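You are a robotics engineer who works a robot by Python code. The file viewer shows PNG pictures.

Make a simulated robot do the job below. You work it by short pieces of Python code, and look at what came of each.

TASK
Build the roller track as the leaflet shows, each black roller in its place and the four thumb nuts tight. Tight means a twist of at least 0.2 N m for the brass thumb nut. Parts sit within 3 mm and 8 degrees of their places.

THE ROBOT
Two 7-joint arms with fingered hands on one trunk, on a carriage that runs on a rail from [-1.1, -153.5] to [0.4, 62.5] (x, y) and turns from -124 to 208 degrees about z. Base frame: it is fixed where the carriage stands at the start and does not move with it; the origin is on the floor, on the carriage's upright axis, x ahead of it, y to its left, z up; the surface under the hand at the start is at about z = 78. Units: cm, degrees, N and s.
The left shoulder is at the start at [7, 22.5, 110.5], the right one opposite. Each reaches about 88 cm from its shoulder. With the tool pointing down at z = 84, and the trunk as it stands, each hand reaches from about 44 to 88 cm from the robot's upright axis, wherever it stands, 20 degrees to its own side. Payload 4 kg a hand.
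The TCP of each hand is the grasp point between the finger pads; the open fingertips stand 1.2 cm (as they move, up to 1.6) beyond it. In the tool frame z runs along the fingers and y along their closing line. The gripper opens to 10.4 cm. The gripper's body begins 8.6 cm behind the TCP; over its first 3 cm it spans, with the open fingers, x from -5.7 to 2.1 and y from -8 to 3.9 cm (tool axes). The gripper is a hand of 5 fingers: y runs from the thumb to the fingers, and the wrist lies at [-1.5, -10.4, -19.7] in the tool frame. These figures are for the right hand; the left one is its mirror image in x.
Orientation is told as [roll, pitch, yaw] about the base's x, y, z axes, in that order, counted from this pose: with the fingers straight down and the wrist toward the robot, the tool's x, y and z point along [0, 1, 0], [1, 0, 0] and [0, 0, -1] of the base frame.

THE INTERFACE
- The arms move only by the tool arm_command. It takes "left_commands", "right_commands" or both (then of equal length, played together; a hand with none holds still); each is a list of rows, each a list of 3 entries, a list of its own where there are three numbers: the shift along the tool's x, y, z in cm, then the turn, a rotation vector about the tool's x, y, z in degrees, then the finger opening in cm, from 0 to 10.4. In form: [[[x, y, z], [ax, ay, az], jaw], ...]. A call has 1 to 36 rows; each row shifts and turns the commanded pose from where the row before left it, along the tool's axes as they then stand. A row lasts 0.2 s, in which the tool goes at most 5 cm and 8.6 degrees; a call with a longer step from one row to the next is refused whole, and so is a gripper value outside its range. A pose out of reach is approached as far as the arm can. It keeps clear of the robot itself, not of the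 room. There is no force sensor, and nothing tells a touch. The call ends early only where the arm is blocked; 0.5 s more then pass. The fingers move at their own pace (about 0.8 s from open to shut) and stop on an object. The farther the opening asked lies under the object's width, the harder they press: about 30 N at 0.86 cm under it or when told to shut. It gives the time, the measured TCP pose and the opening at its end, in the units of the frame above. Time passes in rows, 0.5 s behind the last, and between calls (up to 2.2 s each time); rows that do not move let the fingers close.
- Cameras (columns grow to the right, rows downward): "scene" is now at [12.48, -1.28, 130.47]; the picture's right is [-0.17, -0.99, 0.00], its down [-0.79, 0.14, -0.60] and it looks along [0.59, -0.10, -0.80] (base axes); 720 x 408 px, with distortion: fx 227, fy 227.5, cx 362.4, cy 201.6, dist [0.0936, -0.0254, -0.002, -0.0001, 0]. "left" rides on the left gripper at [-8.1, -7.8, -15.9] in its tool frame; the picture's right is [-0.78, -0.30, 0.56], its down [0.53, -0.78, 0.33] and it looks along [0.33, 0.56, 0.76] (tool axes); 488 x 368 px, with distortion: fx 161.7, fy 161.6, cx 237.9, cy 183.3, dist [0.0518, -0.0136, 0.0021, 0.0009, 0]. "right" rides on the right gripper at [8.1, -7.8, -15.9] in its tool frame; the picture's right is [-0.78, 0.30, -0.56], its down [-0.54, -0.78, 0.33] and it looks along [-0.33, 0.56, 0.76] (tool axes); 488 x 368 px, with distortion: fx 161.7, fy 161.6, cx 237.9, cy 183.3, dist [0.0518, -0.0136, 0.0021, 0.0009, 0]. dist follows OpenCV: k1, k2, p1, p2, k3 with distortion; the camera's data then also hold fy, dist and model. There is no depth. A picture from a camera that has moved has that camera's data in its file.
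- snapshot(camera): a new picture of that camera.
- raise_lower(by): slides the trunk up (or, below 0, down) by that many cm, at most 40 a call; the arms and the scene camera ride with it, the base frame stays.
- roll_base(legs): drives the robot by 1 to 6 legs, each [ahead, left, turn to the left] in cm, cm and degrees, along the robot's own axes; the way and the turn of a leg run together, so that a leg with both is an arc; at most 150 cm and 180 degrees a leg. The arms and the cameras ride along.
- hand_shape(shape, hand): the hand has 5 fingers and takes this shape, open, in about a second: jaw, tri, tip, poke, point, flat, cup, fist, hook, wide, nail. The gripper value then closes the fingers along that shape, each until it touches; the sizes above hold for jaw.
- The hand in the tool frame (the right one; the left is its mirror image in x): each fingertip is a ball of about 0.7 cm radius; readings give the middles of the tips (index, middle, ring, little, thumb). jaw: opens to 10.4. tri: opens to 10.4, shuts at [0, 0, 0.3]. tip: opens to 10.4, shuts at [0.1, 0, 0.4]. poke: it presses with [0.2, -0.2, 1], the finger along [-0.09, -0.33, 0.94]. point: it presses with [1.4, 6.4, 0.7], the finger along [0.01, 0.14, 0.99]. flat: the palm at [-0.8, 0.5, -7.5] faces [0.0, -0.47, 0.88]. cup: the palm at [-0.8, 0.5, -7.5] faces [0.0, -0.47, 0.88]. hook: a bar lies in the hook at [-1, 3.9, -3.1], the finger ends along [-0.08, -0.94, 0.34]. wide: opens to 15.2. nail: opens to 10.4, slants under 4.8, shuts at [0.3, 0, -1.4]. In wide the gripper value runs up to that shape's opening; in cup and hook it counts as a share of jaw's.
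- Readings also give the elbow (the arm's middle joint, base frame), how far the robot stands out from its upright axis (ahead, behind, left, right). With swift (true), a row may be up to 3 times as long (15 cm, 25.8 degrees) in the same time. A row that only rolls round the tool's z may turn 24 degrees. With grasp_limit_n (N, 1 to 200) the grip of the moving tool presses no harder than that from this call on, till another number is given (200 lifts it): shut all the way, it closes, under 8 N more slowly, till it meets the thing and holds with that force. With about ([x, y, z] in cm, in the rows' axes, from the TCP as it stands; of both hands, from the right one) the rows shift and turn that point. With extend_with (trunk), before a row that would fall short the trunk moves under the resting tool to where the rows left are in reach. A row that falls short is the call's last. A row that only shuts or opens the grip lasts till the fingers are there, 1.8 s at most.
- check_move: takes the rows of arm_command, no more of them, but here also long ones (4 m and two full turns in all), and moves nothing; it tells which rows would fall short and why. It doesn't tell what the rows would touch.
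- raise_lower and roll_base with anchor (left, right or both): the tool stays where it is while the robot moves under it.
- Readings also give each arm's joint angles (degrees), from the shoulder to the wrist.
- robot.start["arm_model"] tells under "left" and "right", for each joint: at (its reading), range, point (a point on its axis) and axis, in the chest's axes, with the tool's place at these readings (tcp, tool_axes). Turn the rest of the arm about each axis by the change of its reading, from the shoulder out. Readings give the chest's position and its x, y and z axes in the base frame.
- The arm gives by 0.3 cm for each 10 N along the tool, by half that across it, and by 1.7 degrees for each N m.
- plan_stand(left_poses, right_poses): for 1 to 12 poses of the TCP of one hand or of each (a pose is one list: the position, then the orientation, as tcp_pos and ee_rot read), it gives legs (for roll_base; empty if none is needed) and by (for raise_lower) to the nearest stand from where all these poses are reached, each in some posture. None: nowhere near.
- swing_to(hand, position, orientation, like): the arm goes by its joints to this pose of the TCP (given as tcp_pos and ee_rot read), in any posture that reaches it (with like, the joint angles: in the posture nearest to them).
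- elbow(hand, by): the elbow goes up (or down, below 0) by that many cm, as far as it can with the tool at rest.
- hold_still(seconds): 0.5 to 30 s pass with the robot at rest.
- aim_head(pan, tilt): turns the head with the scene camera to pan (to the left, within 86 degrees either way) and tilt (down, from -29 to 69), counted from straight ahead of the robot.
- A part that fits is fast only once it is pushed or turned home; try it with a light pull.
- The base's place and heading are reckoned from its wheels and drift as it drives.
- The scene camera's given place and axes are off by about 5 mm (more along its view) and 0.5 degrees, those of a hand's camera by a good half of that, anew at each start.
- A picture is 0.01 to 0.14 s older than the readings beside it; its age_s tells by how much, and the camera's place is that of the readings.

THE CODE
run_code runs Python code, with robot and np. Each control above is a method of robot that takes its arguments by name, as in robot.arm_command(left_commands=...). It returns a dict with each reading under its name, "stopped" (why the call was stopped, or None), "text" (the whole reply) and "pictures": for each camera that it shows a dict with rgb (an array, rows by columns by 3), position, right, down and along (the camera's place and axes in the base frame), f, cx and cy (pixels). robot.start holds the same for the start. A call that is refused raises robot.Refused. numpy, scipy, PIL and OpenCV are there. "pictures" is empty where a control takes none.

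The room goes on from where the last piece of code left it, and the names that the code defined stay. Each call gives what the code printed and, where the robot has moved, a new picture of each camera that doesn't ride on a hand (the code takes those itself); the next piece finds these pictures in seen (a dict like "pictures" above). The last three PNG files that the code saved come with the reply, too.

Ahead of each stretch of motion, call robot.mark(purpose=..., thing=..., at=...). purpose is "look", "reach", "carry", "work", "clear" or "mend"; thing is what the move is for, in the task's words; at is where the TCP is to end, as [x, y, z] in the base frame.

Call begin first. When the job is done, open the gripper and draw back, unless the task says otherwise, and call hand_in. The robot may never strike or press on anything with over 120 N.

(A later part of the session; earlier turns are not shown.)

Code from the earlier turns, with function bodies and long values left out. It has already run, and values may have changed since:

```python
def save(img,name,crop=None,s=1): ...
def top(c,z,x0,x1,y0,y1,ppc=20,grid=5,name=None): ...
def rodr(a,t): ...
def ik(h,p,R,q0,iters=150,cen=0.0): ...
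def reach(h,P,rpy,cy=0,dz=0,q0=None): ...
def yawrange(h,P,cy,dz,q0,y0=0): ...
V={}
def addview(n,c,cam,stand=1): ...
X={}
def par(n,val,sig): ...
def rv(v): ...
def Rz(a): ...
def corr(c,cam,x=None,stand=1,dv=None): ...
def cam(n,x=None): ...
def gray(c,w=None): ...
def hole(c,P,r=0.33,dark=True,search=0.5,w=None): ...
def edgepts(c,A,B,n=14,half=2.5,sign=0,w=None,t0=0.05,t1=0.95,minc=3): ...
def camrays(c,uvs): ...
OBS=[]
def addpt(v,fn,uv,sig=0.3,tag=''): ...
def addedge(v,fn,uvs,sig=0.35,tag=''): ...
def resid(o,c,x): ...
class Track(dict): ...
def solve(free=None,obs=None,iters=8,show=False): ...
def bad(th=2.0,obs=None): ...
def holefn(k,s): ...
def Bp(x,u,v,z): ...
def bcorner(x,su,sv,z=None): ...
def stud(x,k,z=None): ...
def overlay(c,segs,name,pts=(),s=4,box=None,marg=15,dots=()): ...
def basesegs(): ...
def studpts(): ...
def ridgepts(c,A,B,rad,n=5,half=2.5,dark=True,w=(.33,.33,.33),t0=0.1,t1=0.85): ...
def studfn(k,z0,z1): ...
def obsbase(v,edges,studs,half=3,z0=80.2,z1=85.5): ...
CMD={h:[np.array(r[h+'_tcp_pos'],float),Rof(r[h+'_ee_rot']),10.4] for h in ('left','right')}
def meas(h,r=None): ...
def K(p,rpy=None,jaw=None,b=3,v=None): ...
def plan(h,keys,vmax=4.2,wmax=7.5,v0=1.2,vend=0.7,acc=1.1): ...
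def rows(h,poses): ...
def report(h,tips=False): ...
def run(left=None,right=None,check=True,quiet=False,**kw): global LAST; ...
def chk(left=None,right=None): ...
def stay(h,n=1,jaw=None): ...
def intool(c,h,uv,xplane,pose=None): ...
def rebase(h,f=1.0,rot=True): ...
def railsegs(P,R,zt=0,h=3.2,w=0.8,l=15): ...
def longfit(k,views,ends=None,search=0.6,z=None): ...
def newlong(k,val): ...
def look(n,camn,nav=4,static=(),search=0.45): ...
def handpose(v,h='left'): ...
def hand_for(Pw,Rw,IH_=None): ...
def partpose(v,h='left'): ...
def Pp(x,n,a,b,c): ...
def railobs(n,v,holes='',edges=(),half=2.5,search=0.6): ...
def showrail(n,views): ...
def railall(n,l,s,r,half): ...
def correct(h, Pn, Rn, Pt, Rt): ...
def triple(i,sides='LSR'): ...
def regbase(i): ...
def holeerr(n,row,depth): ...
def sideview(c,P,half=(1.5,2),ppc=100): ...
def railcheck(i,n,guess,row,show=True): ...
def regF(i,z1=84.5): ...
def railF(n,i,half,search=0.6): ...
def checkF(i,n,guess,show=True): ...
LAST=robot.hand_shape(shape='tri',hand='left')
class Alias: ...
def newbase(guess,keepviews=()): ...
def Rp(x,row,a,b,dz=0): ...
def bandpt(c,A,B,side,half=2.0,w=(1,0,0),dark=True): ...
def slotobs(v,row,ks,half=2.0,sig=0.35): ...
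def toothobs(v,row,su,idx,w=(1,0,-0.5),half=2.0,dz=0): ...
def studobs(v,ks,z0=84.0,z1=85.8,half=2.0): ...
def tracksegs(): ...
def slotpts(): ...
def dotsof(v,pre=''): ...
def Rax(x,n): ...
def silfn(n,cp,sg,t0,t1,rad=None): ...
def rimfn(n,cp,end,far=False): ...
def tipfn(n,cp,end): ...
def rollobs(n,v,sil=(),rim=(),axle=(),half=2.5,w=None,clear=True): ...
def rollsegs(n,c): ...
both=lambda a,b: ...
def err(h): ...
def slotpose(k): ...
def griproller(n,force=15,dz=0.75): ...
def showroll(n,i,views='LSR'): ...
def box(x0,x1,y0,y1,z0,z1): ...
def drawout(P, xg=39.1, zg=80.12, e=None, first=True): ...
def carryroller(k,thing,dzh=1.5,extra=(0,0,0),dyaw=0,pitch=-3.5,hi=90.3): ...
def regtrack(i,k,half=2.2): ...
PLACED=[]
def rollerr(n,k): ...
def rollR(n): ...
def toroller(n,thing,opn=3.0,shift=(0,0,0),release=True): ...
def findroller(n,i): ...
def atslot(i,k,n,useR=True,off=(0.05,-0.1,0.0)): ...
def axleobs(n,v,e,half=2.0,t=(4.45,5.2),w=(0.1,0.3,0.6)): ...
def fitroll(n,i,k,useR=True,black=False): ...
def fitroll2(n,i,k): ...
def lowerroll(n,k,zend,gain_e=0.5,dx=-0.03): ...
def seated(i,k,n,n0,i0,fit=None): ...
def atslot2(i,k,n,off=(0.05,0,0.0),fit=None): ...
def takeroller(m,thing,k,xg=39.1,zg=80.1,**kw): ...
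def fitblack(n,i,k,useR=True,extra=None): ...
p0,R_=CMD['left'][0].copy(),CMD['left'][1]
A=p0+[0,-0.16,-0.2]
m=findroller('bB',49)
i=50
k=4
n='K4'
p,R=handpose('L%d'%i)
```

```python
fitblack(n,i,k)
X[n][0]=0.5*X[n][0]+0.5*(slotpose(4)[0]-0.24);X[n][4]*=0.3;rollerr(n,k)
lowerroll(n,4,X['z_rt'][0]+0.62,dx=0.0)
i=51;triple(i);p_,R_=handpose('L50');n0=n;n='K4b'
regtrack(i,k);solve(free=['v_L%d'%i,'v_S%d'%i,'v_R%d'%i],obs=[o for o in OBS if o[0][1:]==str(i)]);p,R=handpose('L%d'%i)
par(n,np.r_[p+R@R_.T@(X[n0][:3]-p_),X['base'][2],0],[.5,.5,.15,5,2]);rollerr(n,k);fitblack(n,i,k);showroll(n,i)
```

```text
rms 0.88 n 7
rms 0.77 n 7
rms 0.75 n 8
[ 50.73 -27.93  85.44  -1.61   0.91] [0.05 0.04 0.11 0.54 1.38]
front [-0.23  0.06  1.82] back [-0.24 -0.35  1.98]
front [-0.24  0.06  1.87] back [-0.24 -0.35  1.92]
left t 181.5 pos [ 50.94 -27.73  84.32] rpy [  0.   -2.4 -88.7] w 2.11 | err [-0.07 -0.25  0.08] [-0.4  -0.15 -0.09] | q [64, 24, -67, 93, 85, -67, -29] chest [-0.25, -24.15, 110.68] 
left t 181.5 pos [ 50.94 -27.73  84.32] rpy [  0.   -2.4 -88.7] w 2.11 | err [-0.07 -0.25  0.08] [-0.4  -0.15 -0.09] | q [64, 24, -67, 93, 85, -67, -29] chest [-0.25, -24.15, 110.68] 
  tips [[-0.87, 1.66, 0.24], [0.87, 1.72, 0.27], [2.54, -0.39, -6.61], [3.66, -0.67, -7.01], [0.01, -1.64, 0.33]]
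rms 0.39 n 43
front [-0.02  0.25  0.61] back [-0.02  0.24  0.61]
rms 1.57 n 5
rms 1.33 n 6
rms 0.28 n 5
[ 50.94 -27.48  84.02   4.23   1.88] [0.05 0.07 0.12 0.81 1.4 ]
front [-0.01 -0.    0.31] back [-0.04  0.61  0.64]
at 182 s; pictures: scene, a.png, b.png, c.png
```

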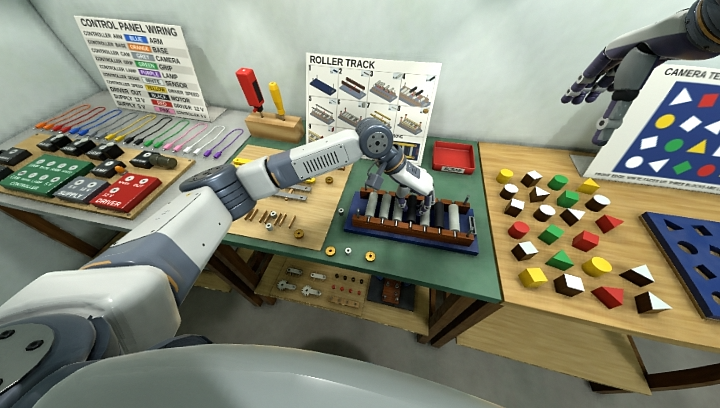

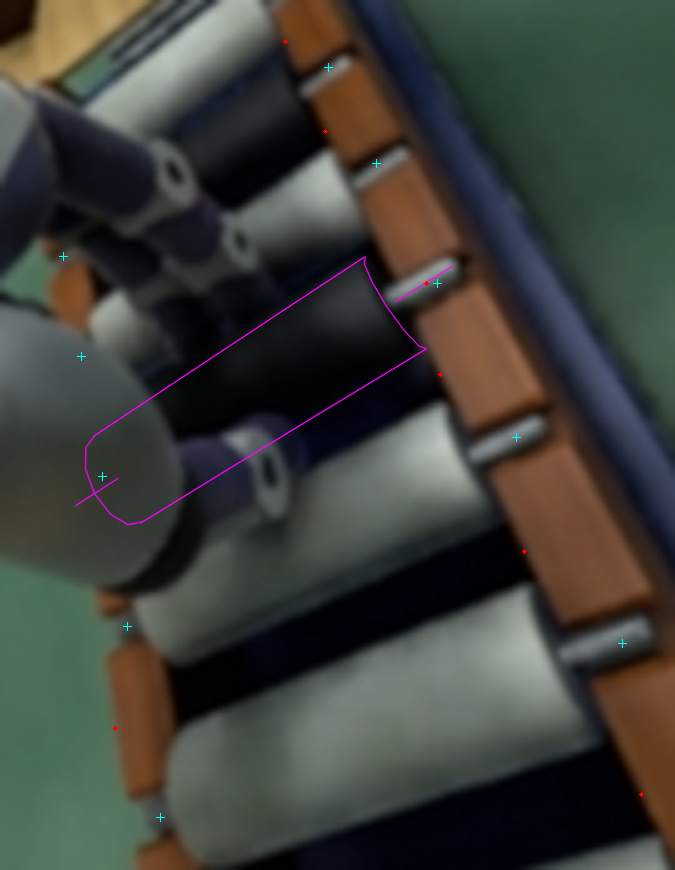

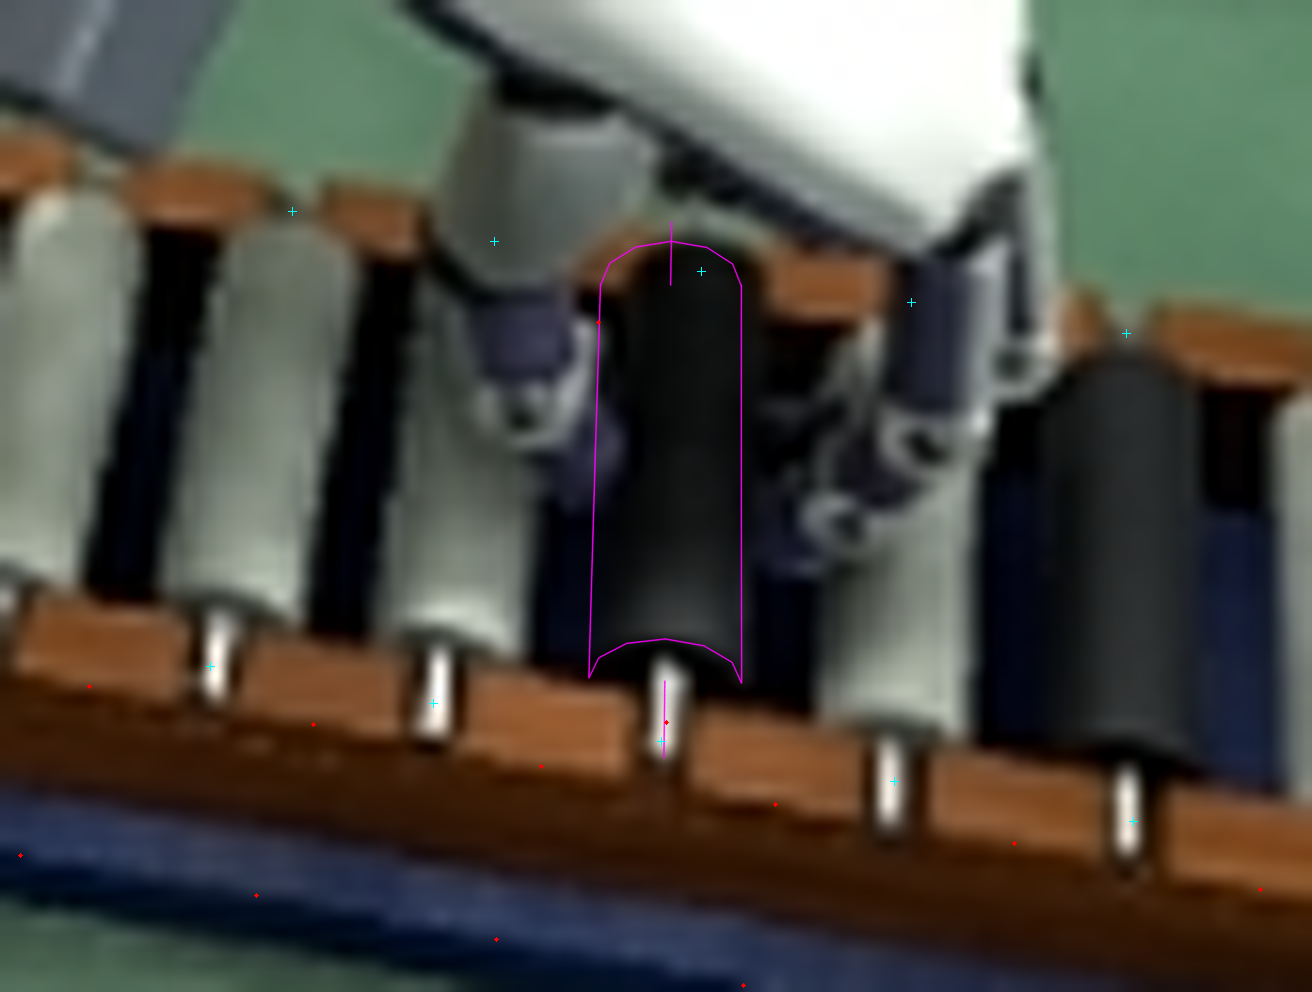

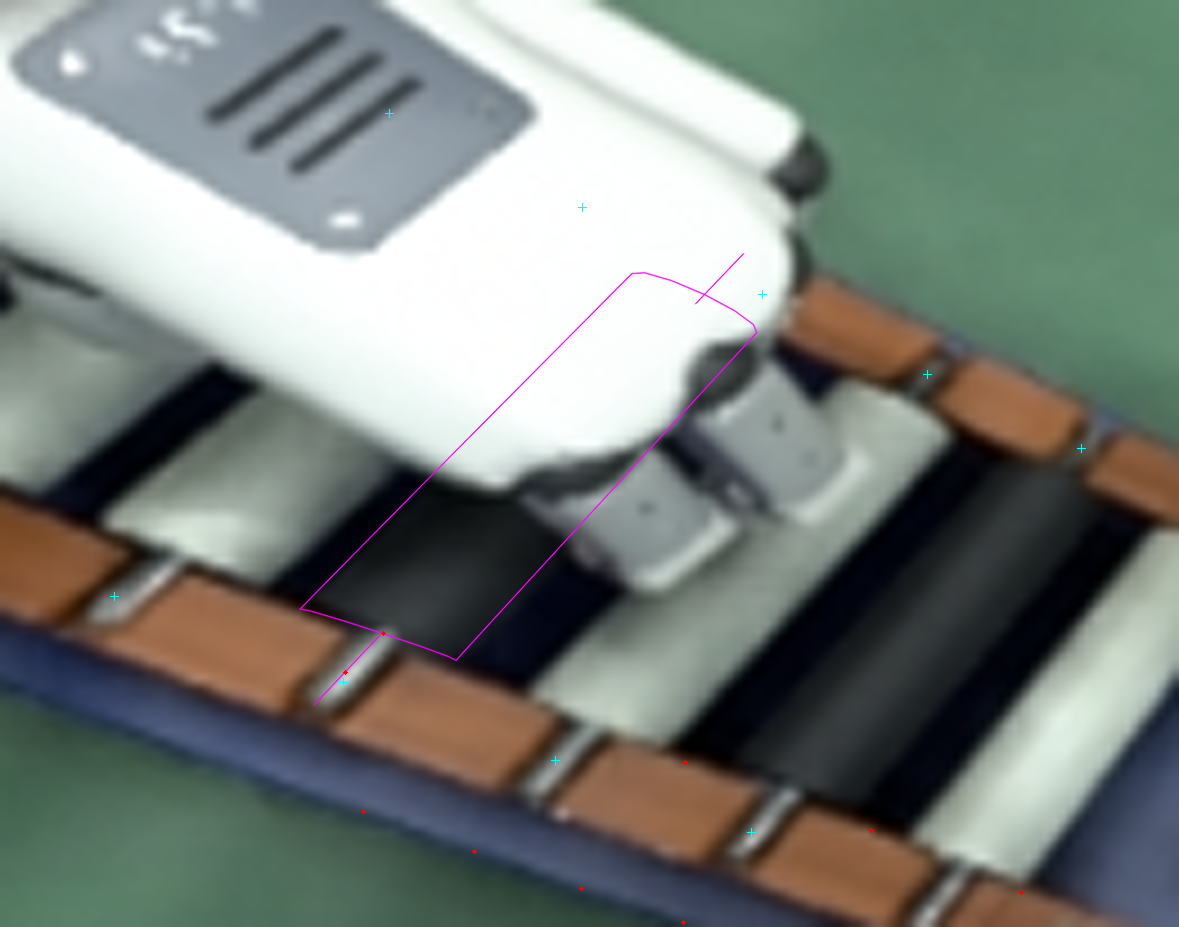

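```python
p0,R_=CMD['left'][0].copy(),CMD['left'][1]
A=p0+[0,-0.08,-0.15]
run([(A,R_,0.0),(A,R_,2.7)],quiet=True);report('left',True)
i=52;triple(i);p,R=handpose('L%d'%i);n='K4c'
regtrack(i,k);solve(free=['v_L%d'%i,'v_S%d'%i,'v_R%d'%i],obs=[o for o in OBS if o[0][1:]==str(i)])
par(n,np.r_[slotpose(4)+[0,0,-0.4],X['base'][2],0],[.5,.5,.15,5,2]);rollerr(n,k);showroll(n,i,'LS')
```

```text
left t 182.8 pos [ 51.14 -27.8   84.21] rpy [  0.1  -2.3 -88.6] w 2.72 | err [ 0.13 -0.24  0.12] [-0.3  -0.24  0.02] | q [64, 24, -67, 93, 85, -67, -29] chest [-0.21, -24.16, 110.67] 
  tips [[-0.9, 1.86, 0.3], [0.85, 1.89, 0.34], [2.54, -0.39, -6.61], [3.66, -0.67, -7.01], [-0.1, -1.79, 0.19]]
rms 0.39 n 43
front [-0.    0.01 -0.4 ] back [ 0.   -0.01 -0.4 ]
at 183 s; pictures: scene, a.png, b.png
```

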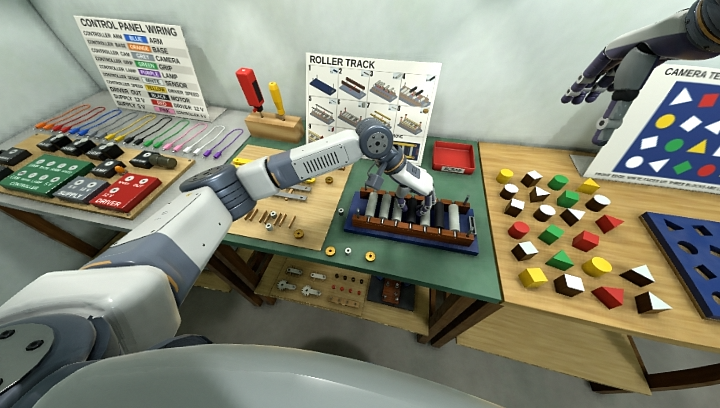

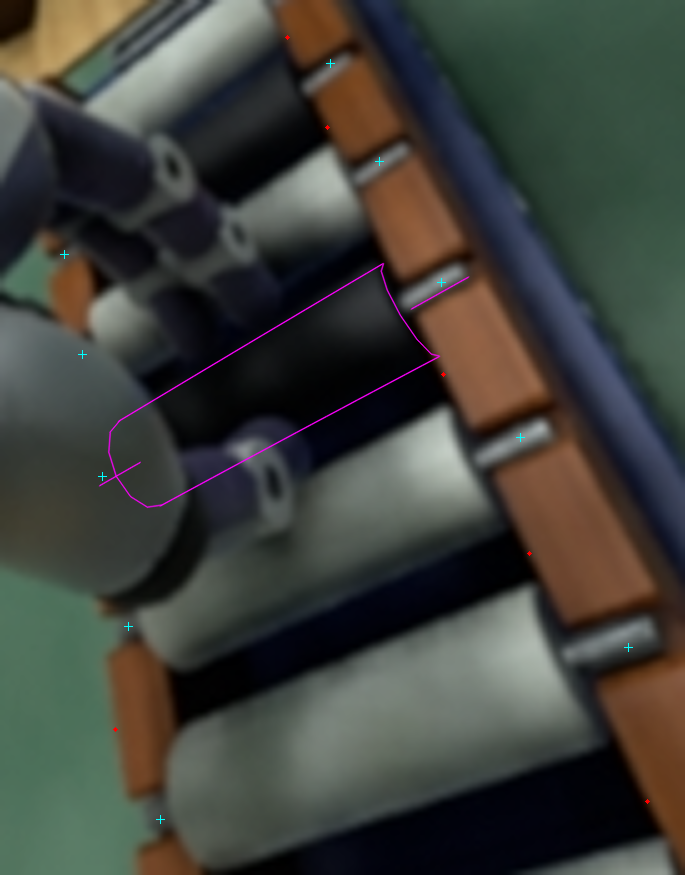

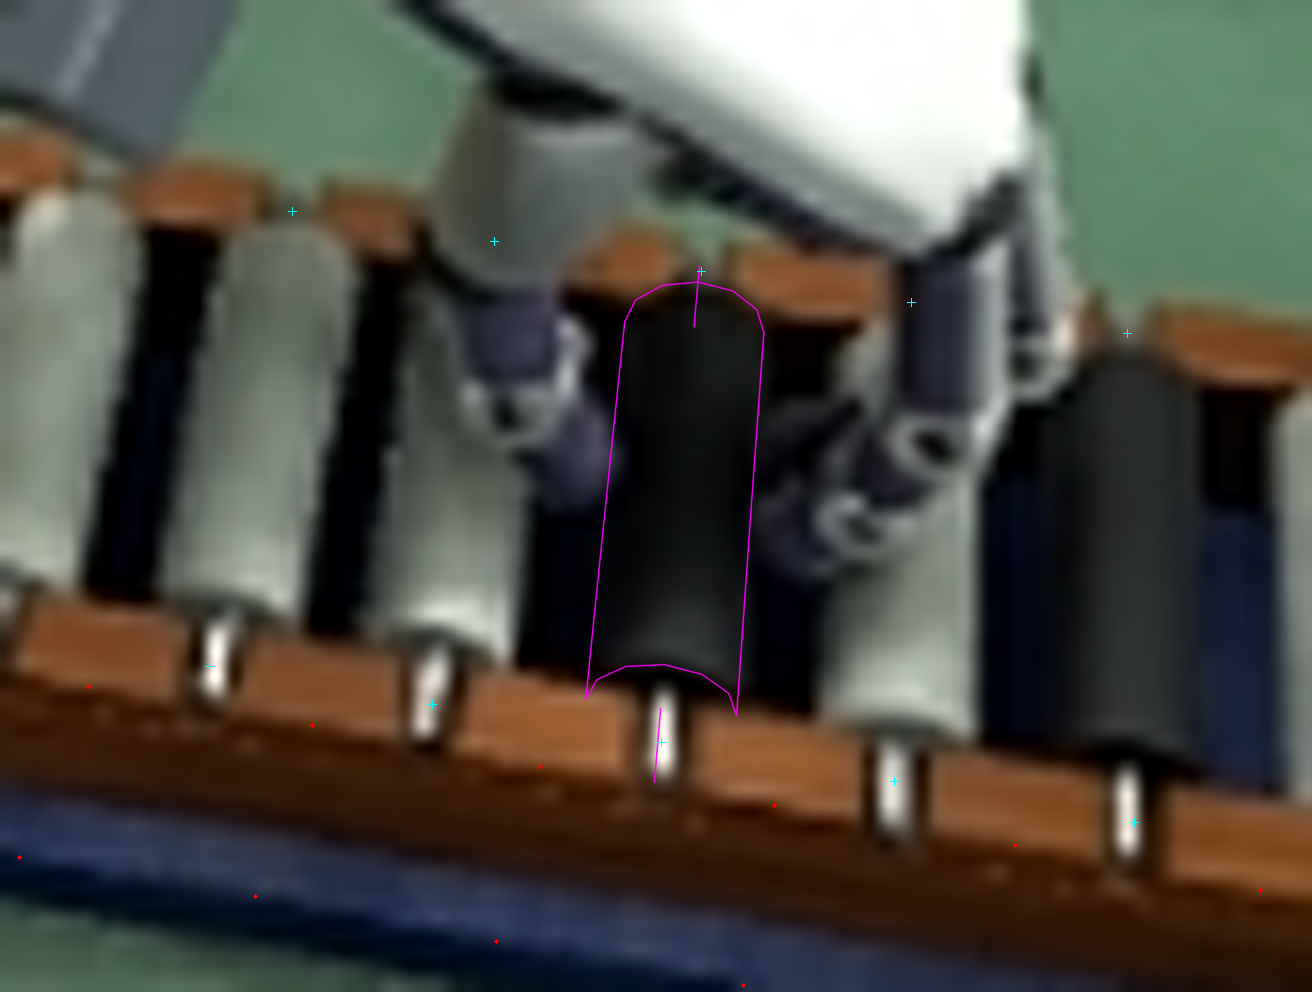

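```python
PLACED.append(4)
OBS[:]=[o for o in OBS if o[0][1:] not in ('50','51','52')]
```

```text
at 183 s; pictures: none, as the robot has not moved
```

```python
p0=CMD['left'][0].copy()
robot.mark(purpose='clear',thing='black roller',at=[round(float(a),1) for a in p0+[0,0,3]])
T=np.array([52.05,18.2,82.6])-np.array([0.15,-0.1,-0.2])
ps=plan('left',[K(p0+[0,0,2.4],b=0.5,v=1.5),K([p0[0],p0[1]+1,91],b=3),K([T[0],T[1],90],[0,-2,-0.4],2.4,b=5),K(T)],v0=0.7)
t=chk(ps)
assert 'every row is in reach' in t
robot.mark(purpose='reach',thing='first steel strip',at=[52.1,18.2,80.0])
run(ps);report('left',True)
triple(53)
save(V['L53']['c']['rgb'],'a.png',s=3)
top(cam('S53'),79.9,46,68,0,36,ppc=35,grid=0,name='b.png');
```

```text
19 rows: every row is in reach
left fingertips at the last pose, as now bent (base frame): [[54.0, 17.3, 82.4], [54.0, 19.1, 82.4], [51.5, 20.7, 89.2], [51.3, 21.9, 89.6], [50.3, 18.1, 82.4]]
left t 187.1 pos [51.86 18.31 82.68] rpy [-0.5 -2.  -0.6] w 2.43 | err [-0.04  0.01 -0.12] [-0.5   0.   -0.22] | q [46, 83, -57, 110, 61, -46, 35] chest [-0.19, -24.31, 110.46] 
left t 187.1 pos [51.86 18.31 82.68] rpy [-0.5 -2.  -0.6] w 2.43 | err [-0.04  0.01 -0.12] [-0.5   0.   -0.22] | q [46, 83, -57, 110, 61, -46, 35] chest [-0.19, -24.31, 110.46] 
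  tips [[-0.85, 1.97, 0.36], [0.93, 1.99, 0.41], [2.48, -0.73, -5.6], [3.58, -0.87, -6.16], [0.08, -2.09, 0.32]]
at 187 s; pictures: scene, a.png, b.png
```

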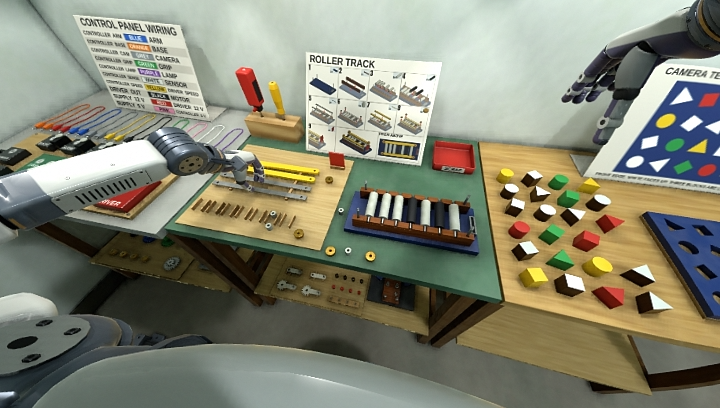

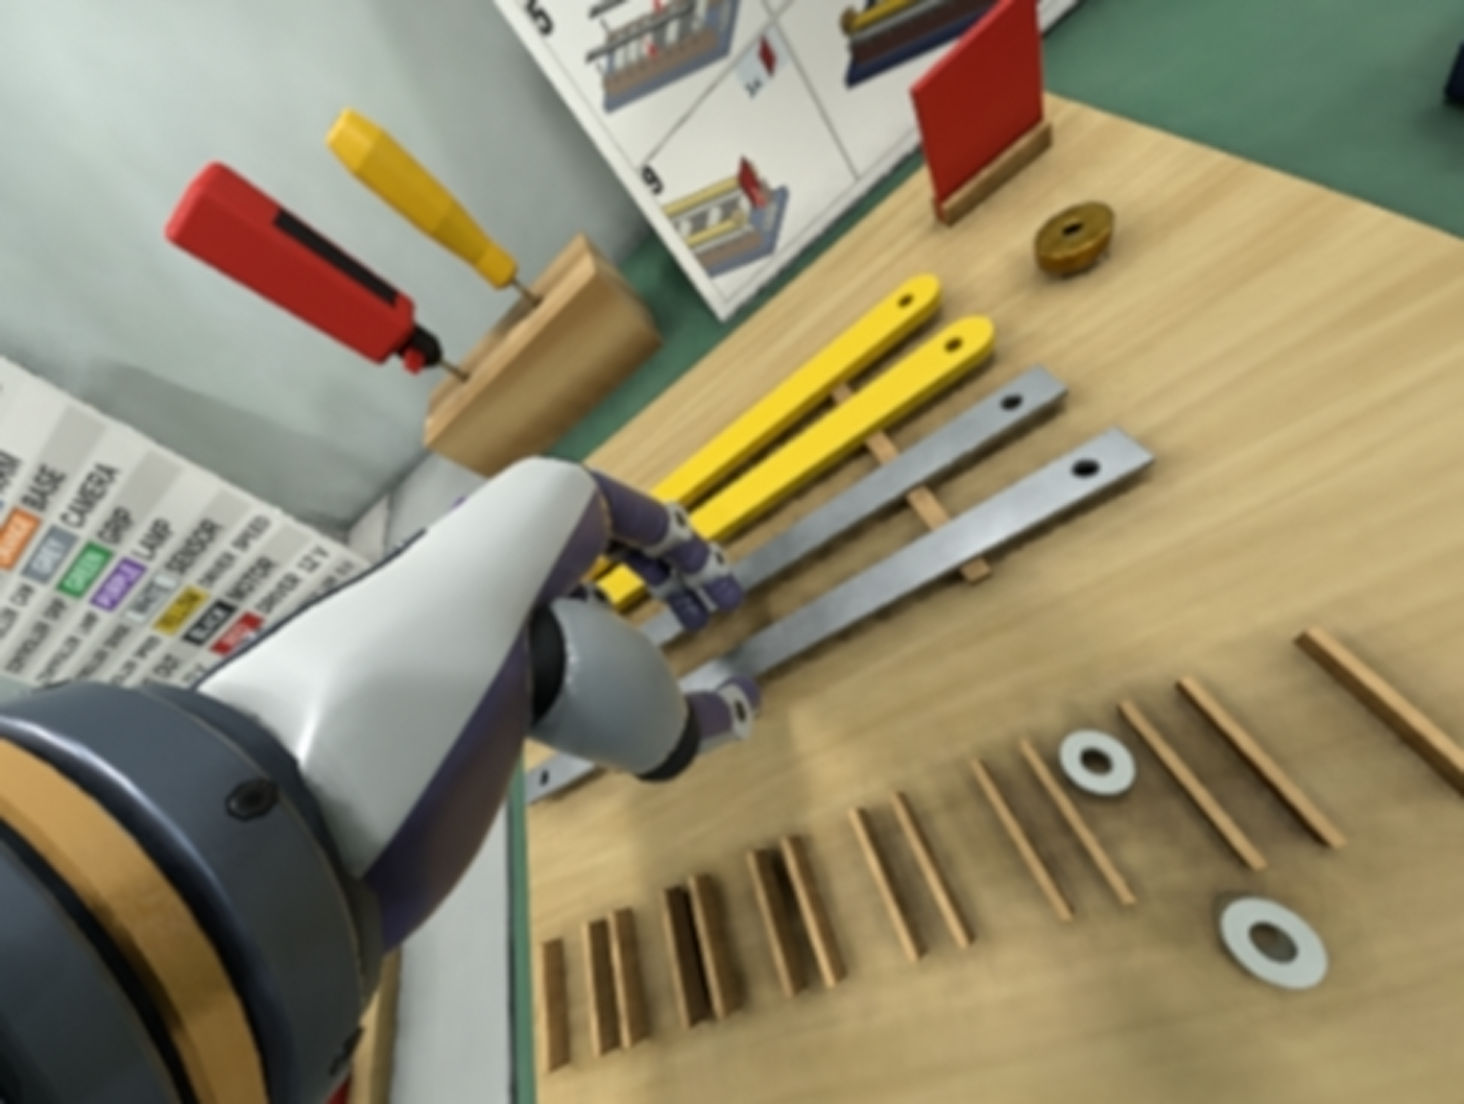

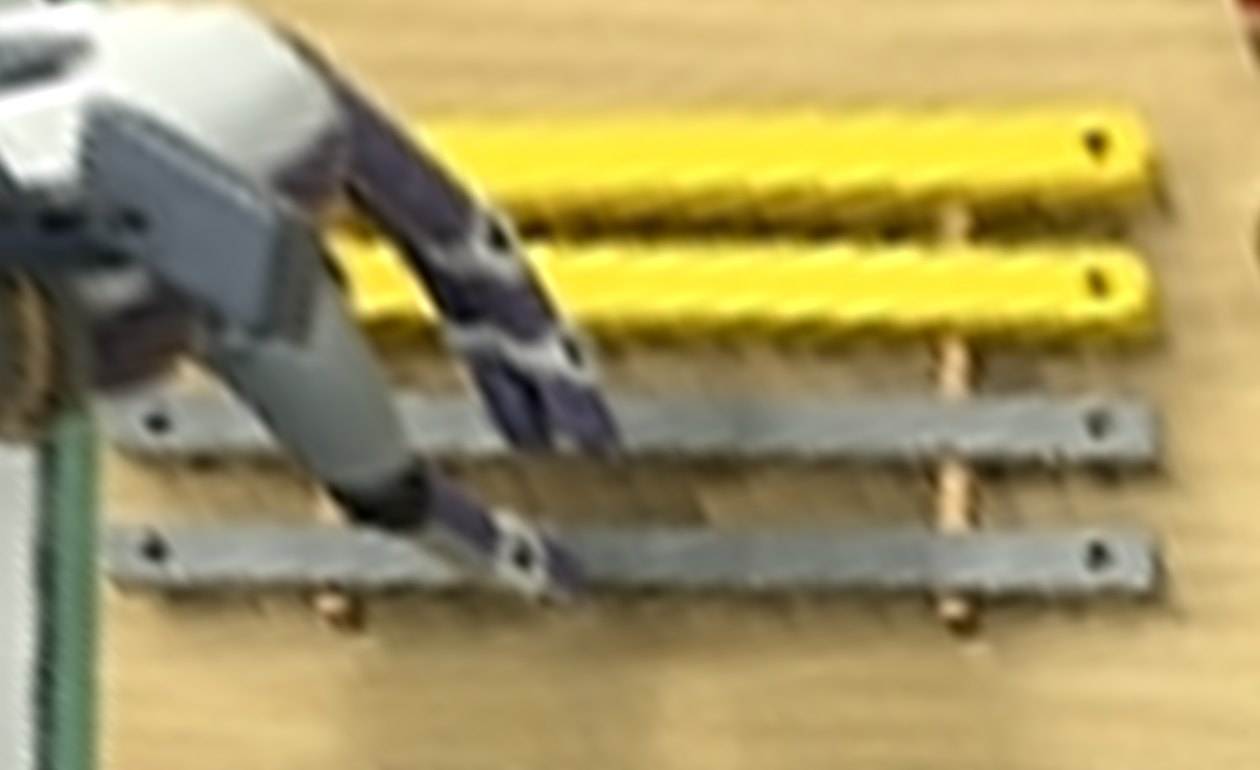

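```python
par('sw',[0.8],0.08);par('sh',[0.3],0.1);par('gw',[1.05],0.1);par('gh',[0.6],0.15)
def barobs(n,v,kind,holes='',edges=(),half=2.0,search=0.5,step=2.2):
    OBS[:]=[o for o in OBS if not(o[0]==v and o[5].startswith(n+'_'))]
    c=cam(v);W,H=kind+'w',kind+'h'
    for e in holes:
        fn=(lambda s:lambda x:Pp(x,n,0,s*x['L'][0]/2,0))(1 if e=='L' else -1)
        addpt(v,fn,hole(c,fn(X),search=search),0.3,n+'_h'+e)
    for (su,sz,y0,y1,w) in edges:
        fn=(lambda su,sz,y0,y1:lambda x:(Pp(x,n,su*x[W][0],y0,-sz*x[H][0]),Pp(x,n,su*x[W][0],y1,-sz*x[H][0])))(su,sz,y0,y1)
        addedge(v,fn,edgepts(c,*fn(X),n=max(1,int(abs(y1-y0)/step)),half=half,w=w,t0=0,t1=1),0.4,n+'_e%d%d'%(su,sz))
def barsegs(n,kind): return railsegs(X[n][:3],rv(X[n][3:]),h=X[kind+'h'][0],w=X[kind+'w'][0])
def showbar(n,kind,views,pts=(),marg=12):
    for v,nm in zip(views,'abc'):
        overlay(cam(v),barsegs(n,kind),nm+'.png',[Pp(X,n,0,s*13.48,0) for s in (1,-1)]+list(pts),None,marg=marg,dots=dotsof(v,n+'_'))
par('A1',[52.05,18.2,79.89,0,0,-0.41],[1,1,0.15,0.1,0.1,2]);par('A2',[55.85,18.2,79.89,0,0,-0.46],[1,1,0.15,0.1,0.1,2])
BW=(-0.6,0,1.0)
for half in (2.5,1.5):
    barobs('A1','L53','s','LR',[(1,0,-14.5,-10.5,BW),(1,0,-7.5,-1,BW),(-1,0,-14.5,-10.5,(.33,.33,.33)),(-1,0,-7.5,-2,(.33,.33,.33))],half)
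    barobs('A1','S53','s','LR',[(1,0,-14.5,-10.5,BW),(1,0,-7.5,-1,BW),(1,0,10,14.5,BW)],min(half,1.5))
    barobs('A2','L53','s','R',[(1,0,-14.5,-10.5,BW),(1,0,-7.5,-2,BW)],half)
    barobs('A2','S53','s','LR',[(1,0,-14.5,-10.5,BW),(1,0,-7.5,-1,BW)],min(half,1.5))
    solve(free=['A1','A2','sw'],obs=[o for o in OBS if o[5][:3] in('A1_','A2_')],show=True)
bad(obs=[o for o in OBS if o[5][:3] in('A1_','A2_')])
showbar('A1','s',['L53','S53'])
save(V['L53']['c']['rgb'],'c.png',crop=[285,0,400,175],s=7)
```

```text
rms 0.39 n 31
sw [0.82] [0.02]
A1 [52.18 18.1  79.89 -0.    0.   -0.53] [0.02 0.02 0.04 0.1  0.1  0.11]
A2 [55.92 18.1  79.88 -0.02 -0.   -0.3 ] [0.06 0.03 0.06 0.1  0.1  0.23]
rms 0.37 n 31
sw [0.82] [0.02]
A1 [52.18 18.1  79.88 -0.01  0.   -0.53] [0.02 0.02 0.04 0.1  0.1  0.11]
A2 [55.92 18.1  79.89 -0.01 -0.   -0.36] [0.06 0.03 0.06 0.1  0.1  0.23]
at 187 s; pictures: a.png, b.png, c.png
```

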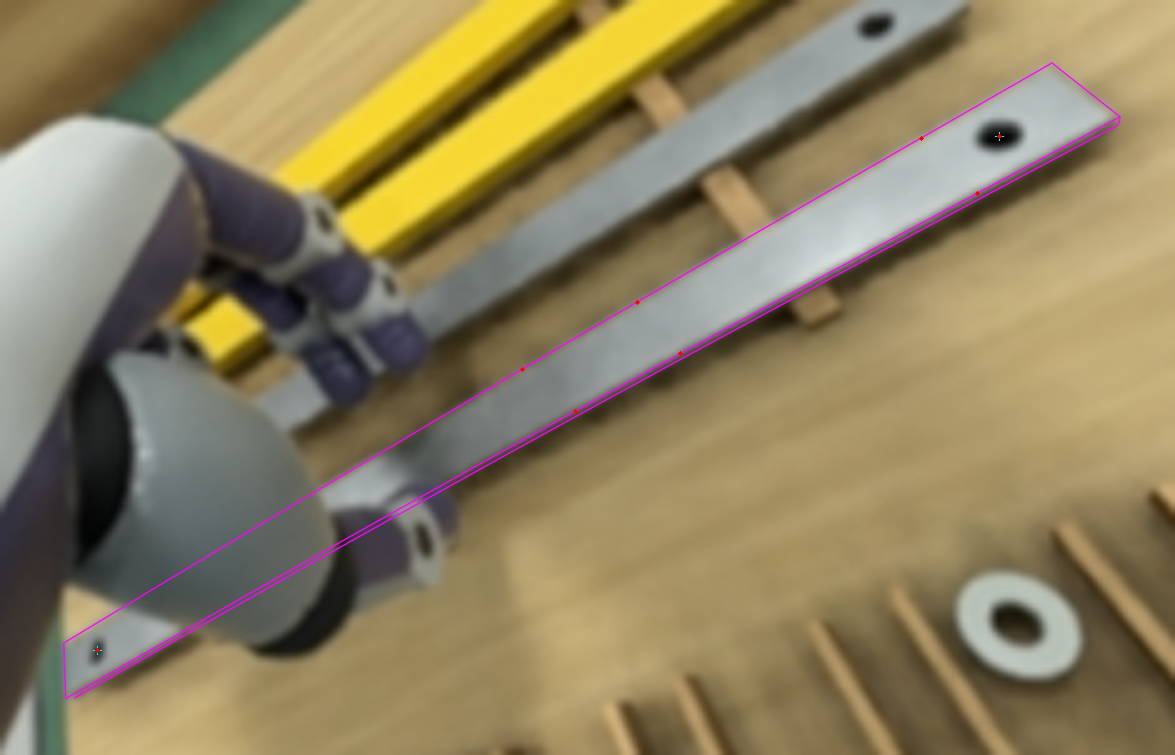

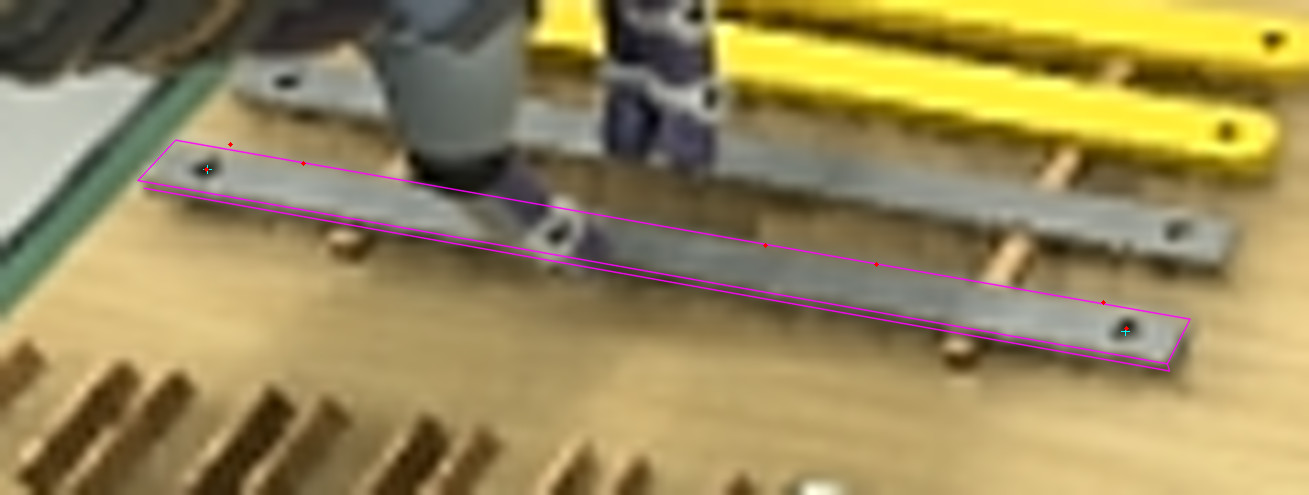

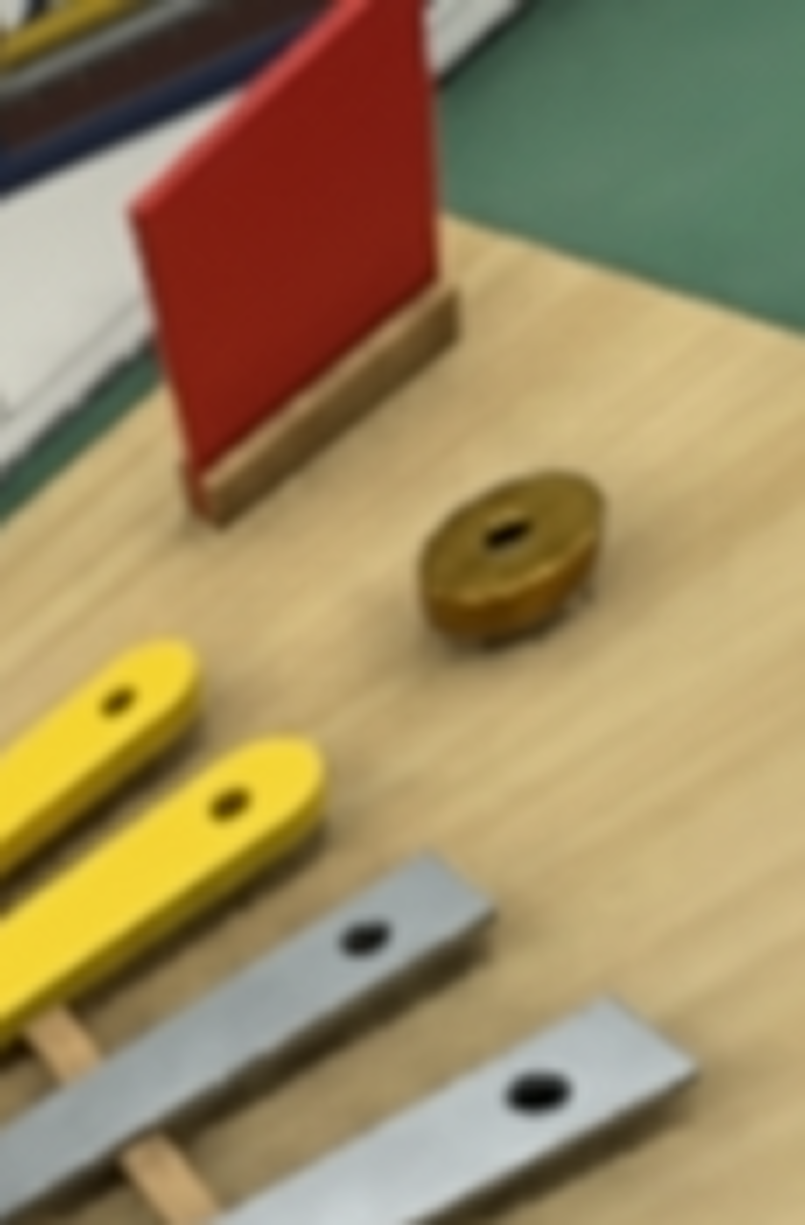

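```python
e=0.5*err('left')+0.5*np.array([0.12,-0.05,-0.15])
G=np.array([52.21,18.08,80.03])-e
ps=plan('left',[K(G+[0,0,1.2],[0.3,-1.5,-0.4],2.1,b=0.5),K(G)],vmax=1.0,vend=0.4)
run(ps);report('left',True)
```

```text
left t 188.3 pos [52.29 17.88 79.97] rpy [ 0.1 -1.9 -0.7] w 2.23 | err [ 0.12 -0.22 -0.19] [-0.2  -0.4  -0.31] | q [44, 81, -58, 108, 57, -45, 37] chest [-0.27, -24.28, 110.52] 
left t 188.3 pos [52.29 17.88 79.97] rpy [ 0.1 -1.9 -0.7] w 2.23 | err [ 0.12 -0.22 -0.19] [-0.2  -0.4  -0.31] | q [44, 81, -58, 108, 57, -45, 37] chest [-0.27, -24.28, 110.52] 
  tips [[-0.84, 1.64, 0.37], [0.84, 1.56, 0.35], [2.48, -0.73, -5.6], [3.65, -0.79, -6.2], [0.06, -1.92, 0.28]]
at 188 s; pictures: scene
```

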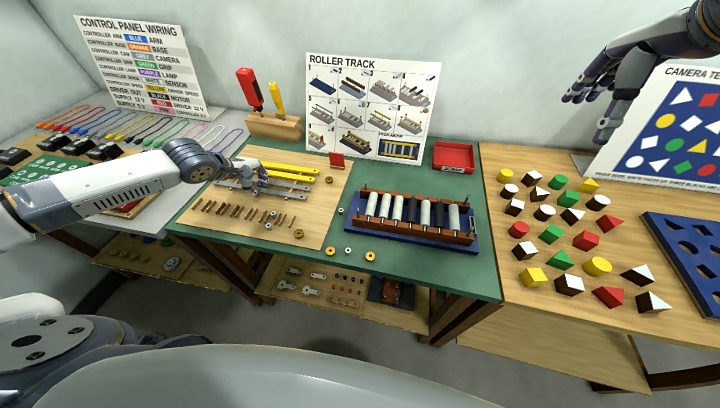

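```python
run(stay('left',1,0.0),grasp_limit_n=15,quiet=True);report('left',True)
w=LAST['left_grip_width'];assert 1.0<w<1.8
robot.mark(purpose='carry',thing='first steel strip onto the back studs',at=[56.0,-27.8,84.8])
p0=CMD['left'][0].copy()
run(plan('left',[K(p0+[0,0,4.0])],vmax=1.5,v0=0.4,acc=0.5));report('left',True)
triple(54);p,R=meas('left')
par('A1b',np.r_[X['A1'][:3]+[0,0,4.05],0,0,-0.5],[1,1,0.5,3,3,3])
overlay(cam('L54'),barsegs('A1b','s'),'a.png',[Pp(X,'A1b',0,s*13.48,0) for s in (1,-1)],None)
overlay(cam('S54'),barsegs('A1b','s'),'b.png',[Pp(X,'A1b',0,s*13.48,0) for s in (1,-1)],None);
```

```text
left t 189.3 pos [52.38 17.9  79.97] rpy [ 0.  -1.6 -0.7] w 1.46 | err [ 0.21 -0.2  -0.19] [-0.3  -0.1  -0.31] | q [44, 81, -58, 108, 57, -45, 36] chest [-0.23, -24.27, 110.52] 
  tips [[-0.81, 1.36, 0.37], [0.91, 1.23, 0.41], [2.51, -0.72, -5.77], [3.52, -0.72, -6.26], [-0.05, -1.44, 0.26]]
left t 190.5 pos [52.22 17.91 83.87] rpy [ 0.  -1.6 -0.7] w 1.24 | err [ 0.05 -0.19 -0.29] [-0.3  -0.1  -0.31] | q [47, 82, -56, 110, 62, -50, 34] chest [-0.23, -24.25, 110.52] 
left t 190.5 pos [52.22 17.91 83.87] rpy [ 0.  -1.6 -0.7] w 1.24 | err [ 0.05 -0.19 -0.29] [-0.3  -0.1  -0.31] | q [47, 82, -56, 110, 62, -50, 34] chest [-0.23, -24.25, 110.52] 
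  tips [[-0.92, 1.24, 0.26], [0.91, 1.23, 0.41], [2.49, -0.51, -6.53], [3.69, -0.66, -6.95], [0.01, -1.33, 0.34]]
at 191 s; pictures: scene, a.png, b.png
```

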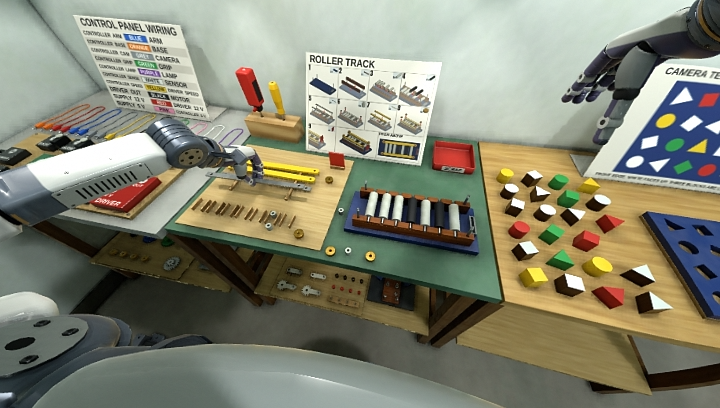

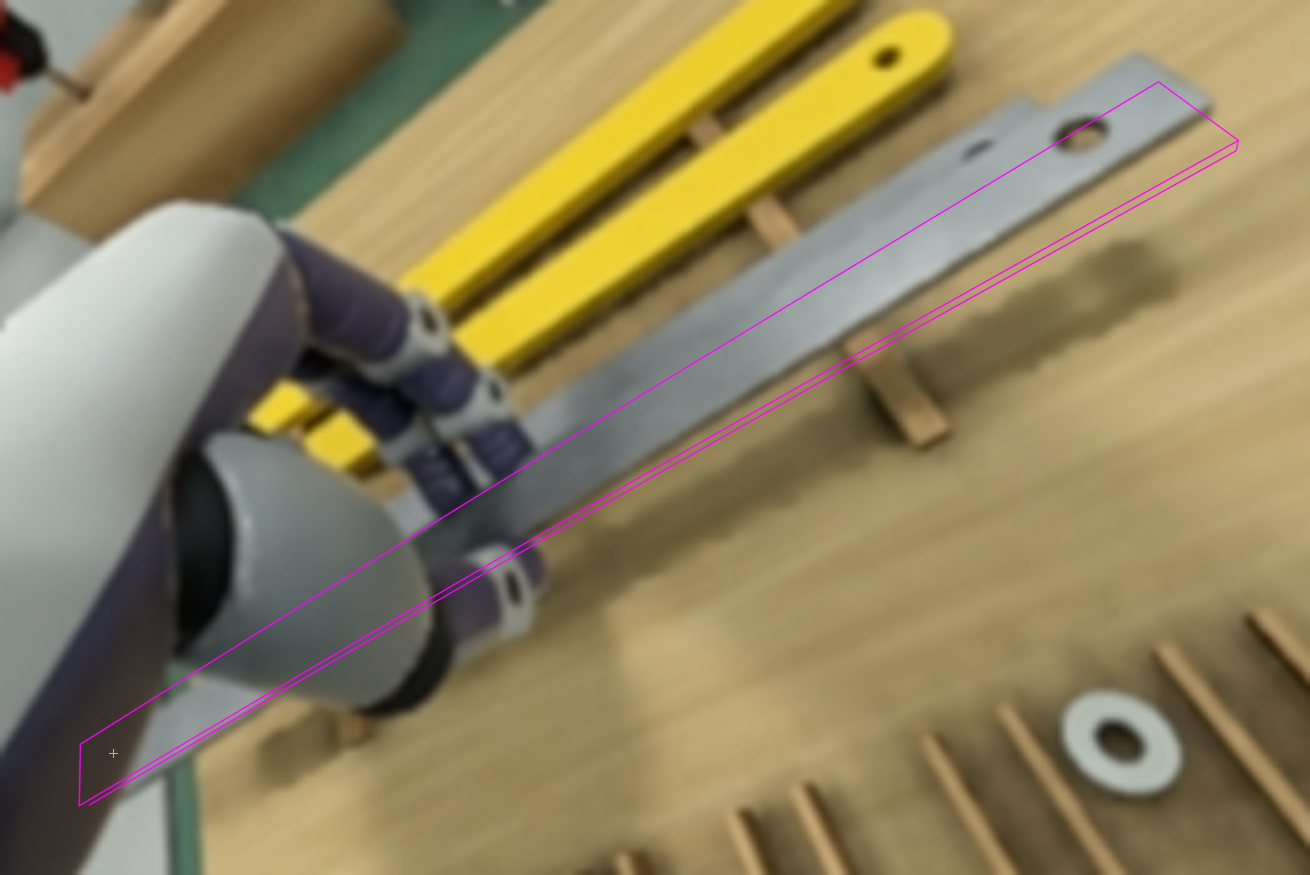

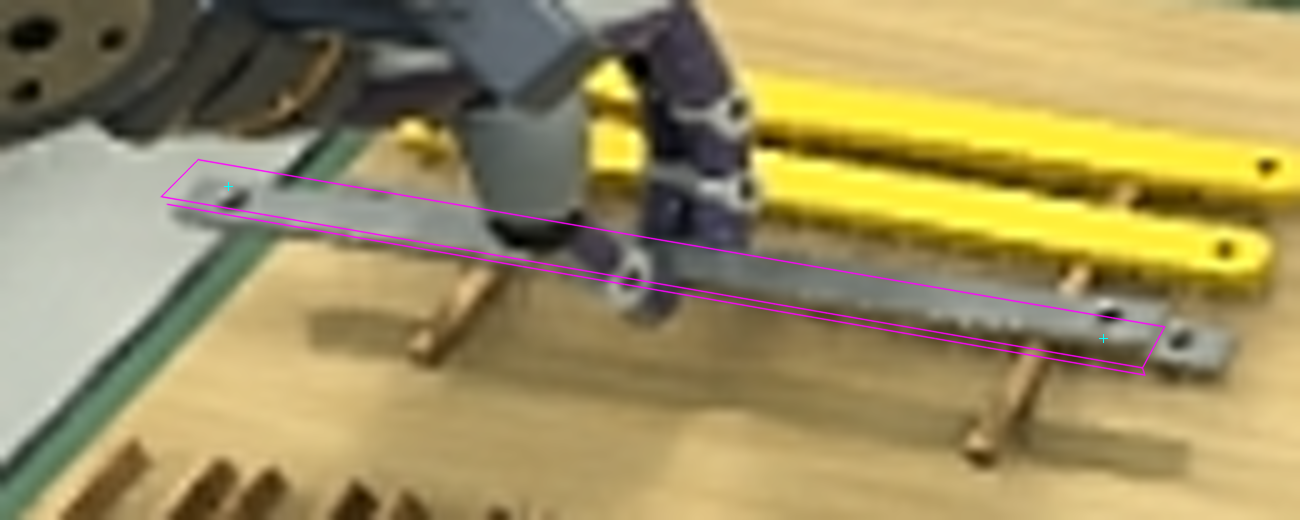

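```python
n='A1b'
par(n,np.r_[X['A1'][:3]+[0.1,0,3.95],0,0,3.0],[1,1,0.5,3,3,3])
GR=(.33,.33,.33)
for half in (3,2,1.5):
    barobs(n,'L54','s','R',[(1,0,-14.8,-13.6,BW),(-1,0,-14.5,-10.5,GR),(-1,0,-7.5,-2,GR),(-1,0,9.5,12.5,GR)],half,search=0.6)
    barobs(n,'S54','s','LR',[],min(half,1.5),search=0.6)
    solve(free=[n],obs=[o for o in OBS if o[5].startswith(n+'_')],show=True)
bad(obs=[o for o in OBS if o[5].startswith(n+'_')])
showbar(n,'s',['L54','S54'])
```

```text
rms 0.77 n 11
A1b [52.38 18.01 83.9  -1.63  1.09  1.05] [0.04 0.04 0.06 0.34 2.32 0.21]
rms 0.8 n 11
A1b [52.39 18.03 83.89 -1.67  1.03  1.02] [0.04 0.04 0.06 0.34 2.33 0.21]
rms 0.76 n 11
A1b [52.39 18.02 83.89 -1.66  1.11  1.03] [0.04 0.04 0.06 0.34 2.32 0.21]
at 191 s; pictures: a.png, b.png
```

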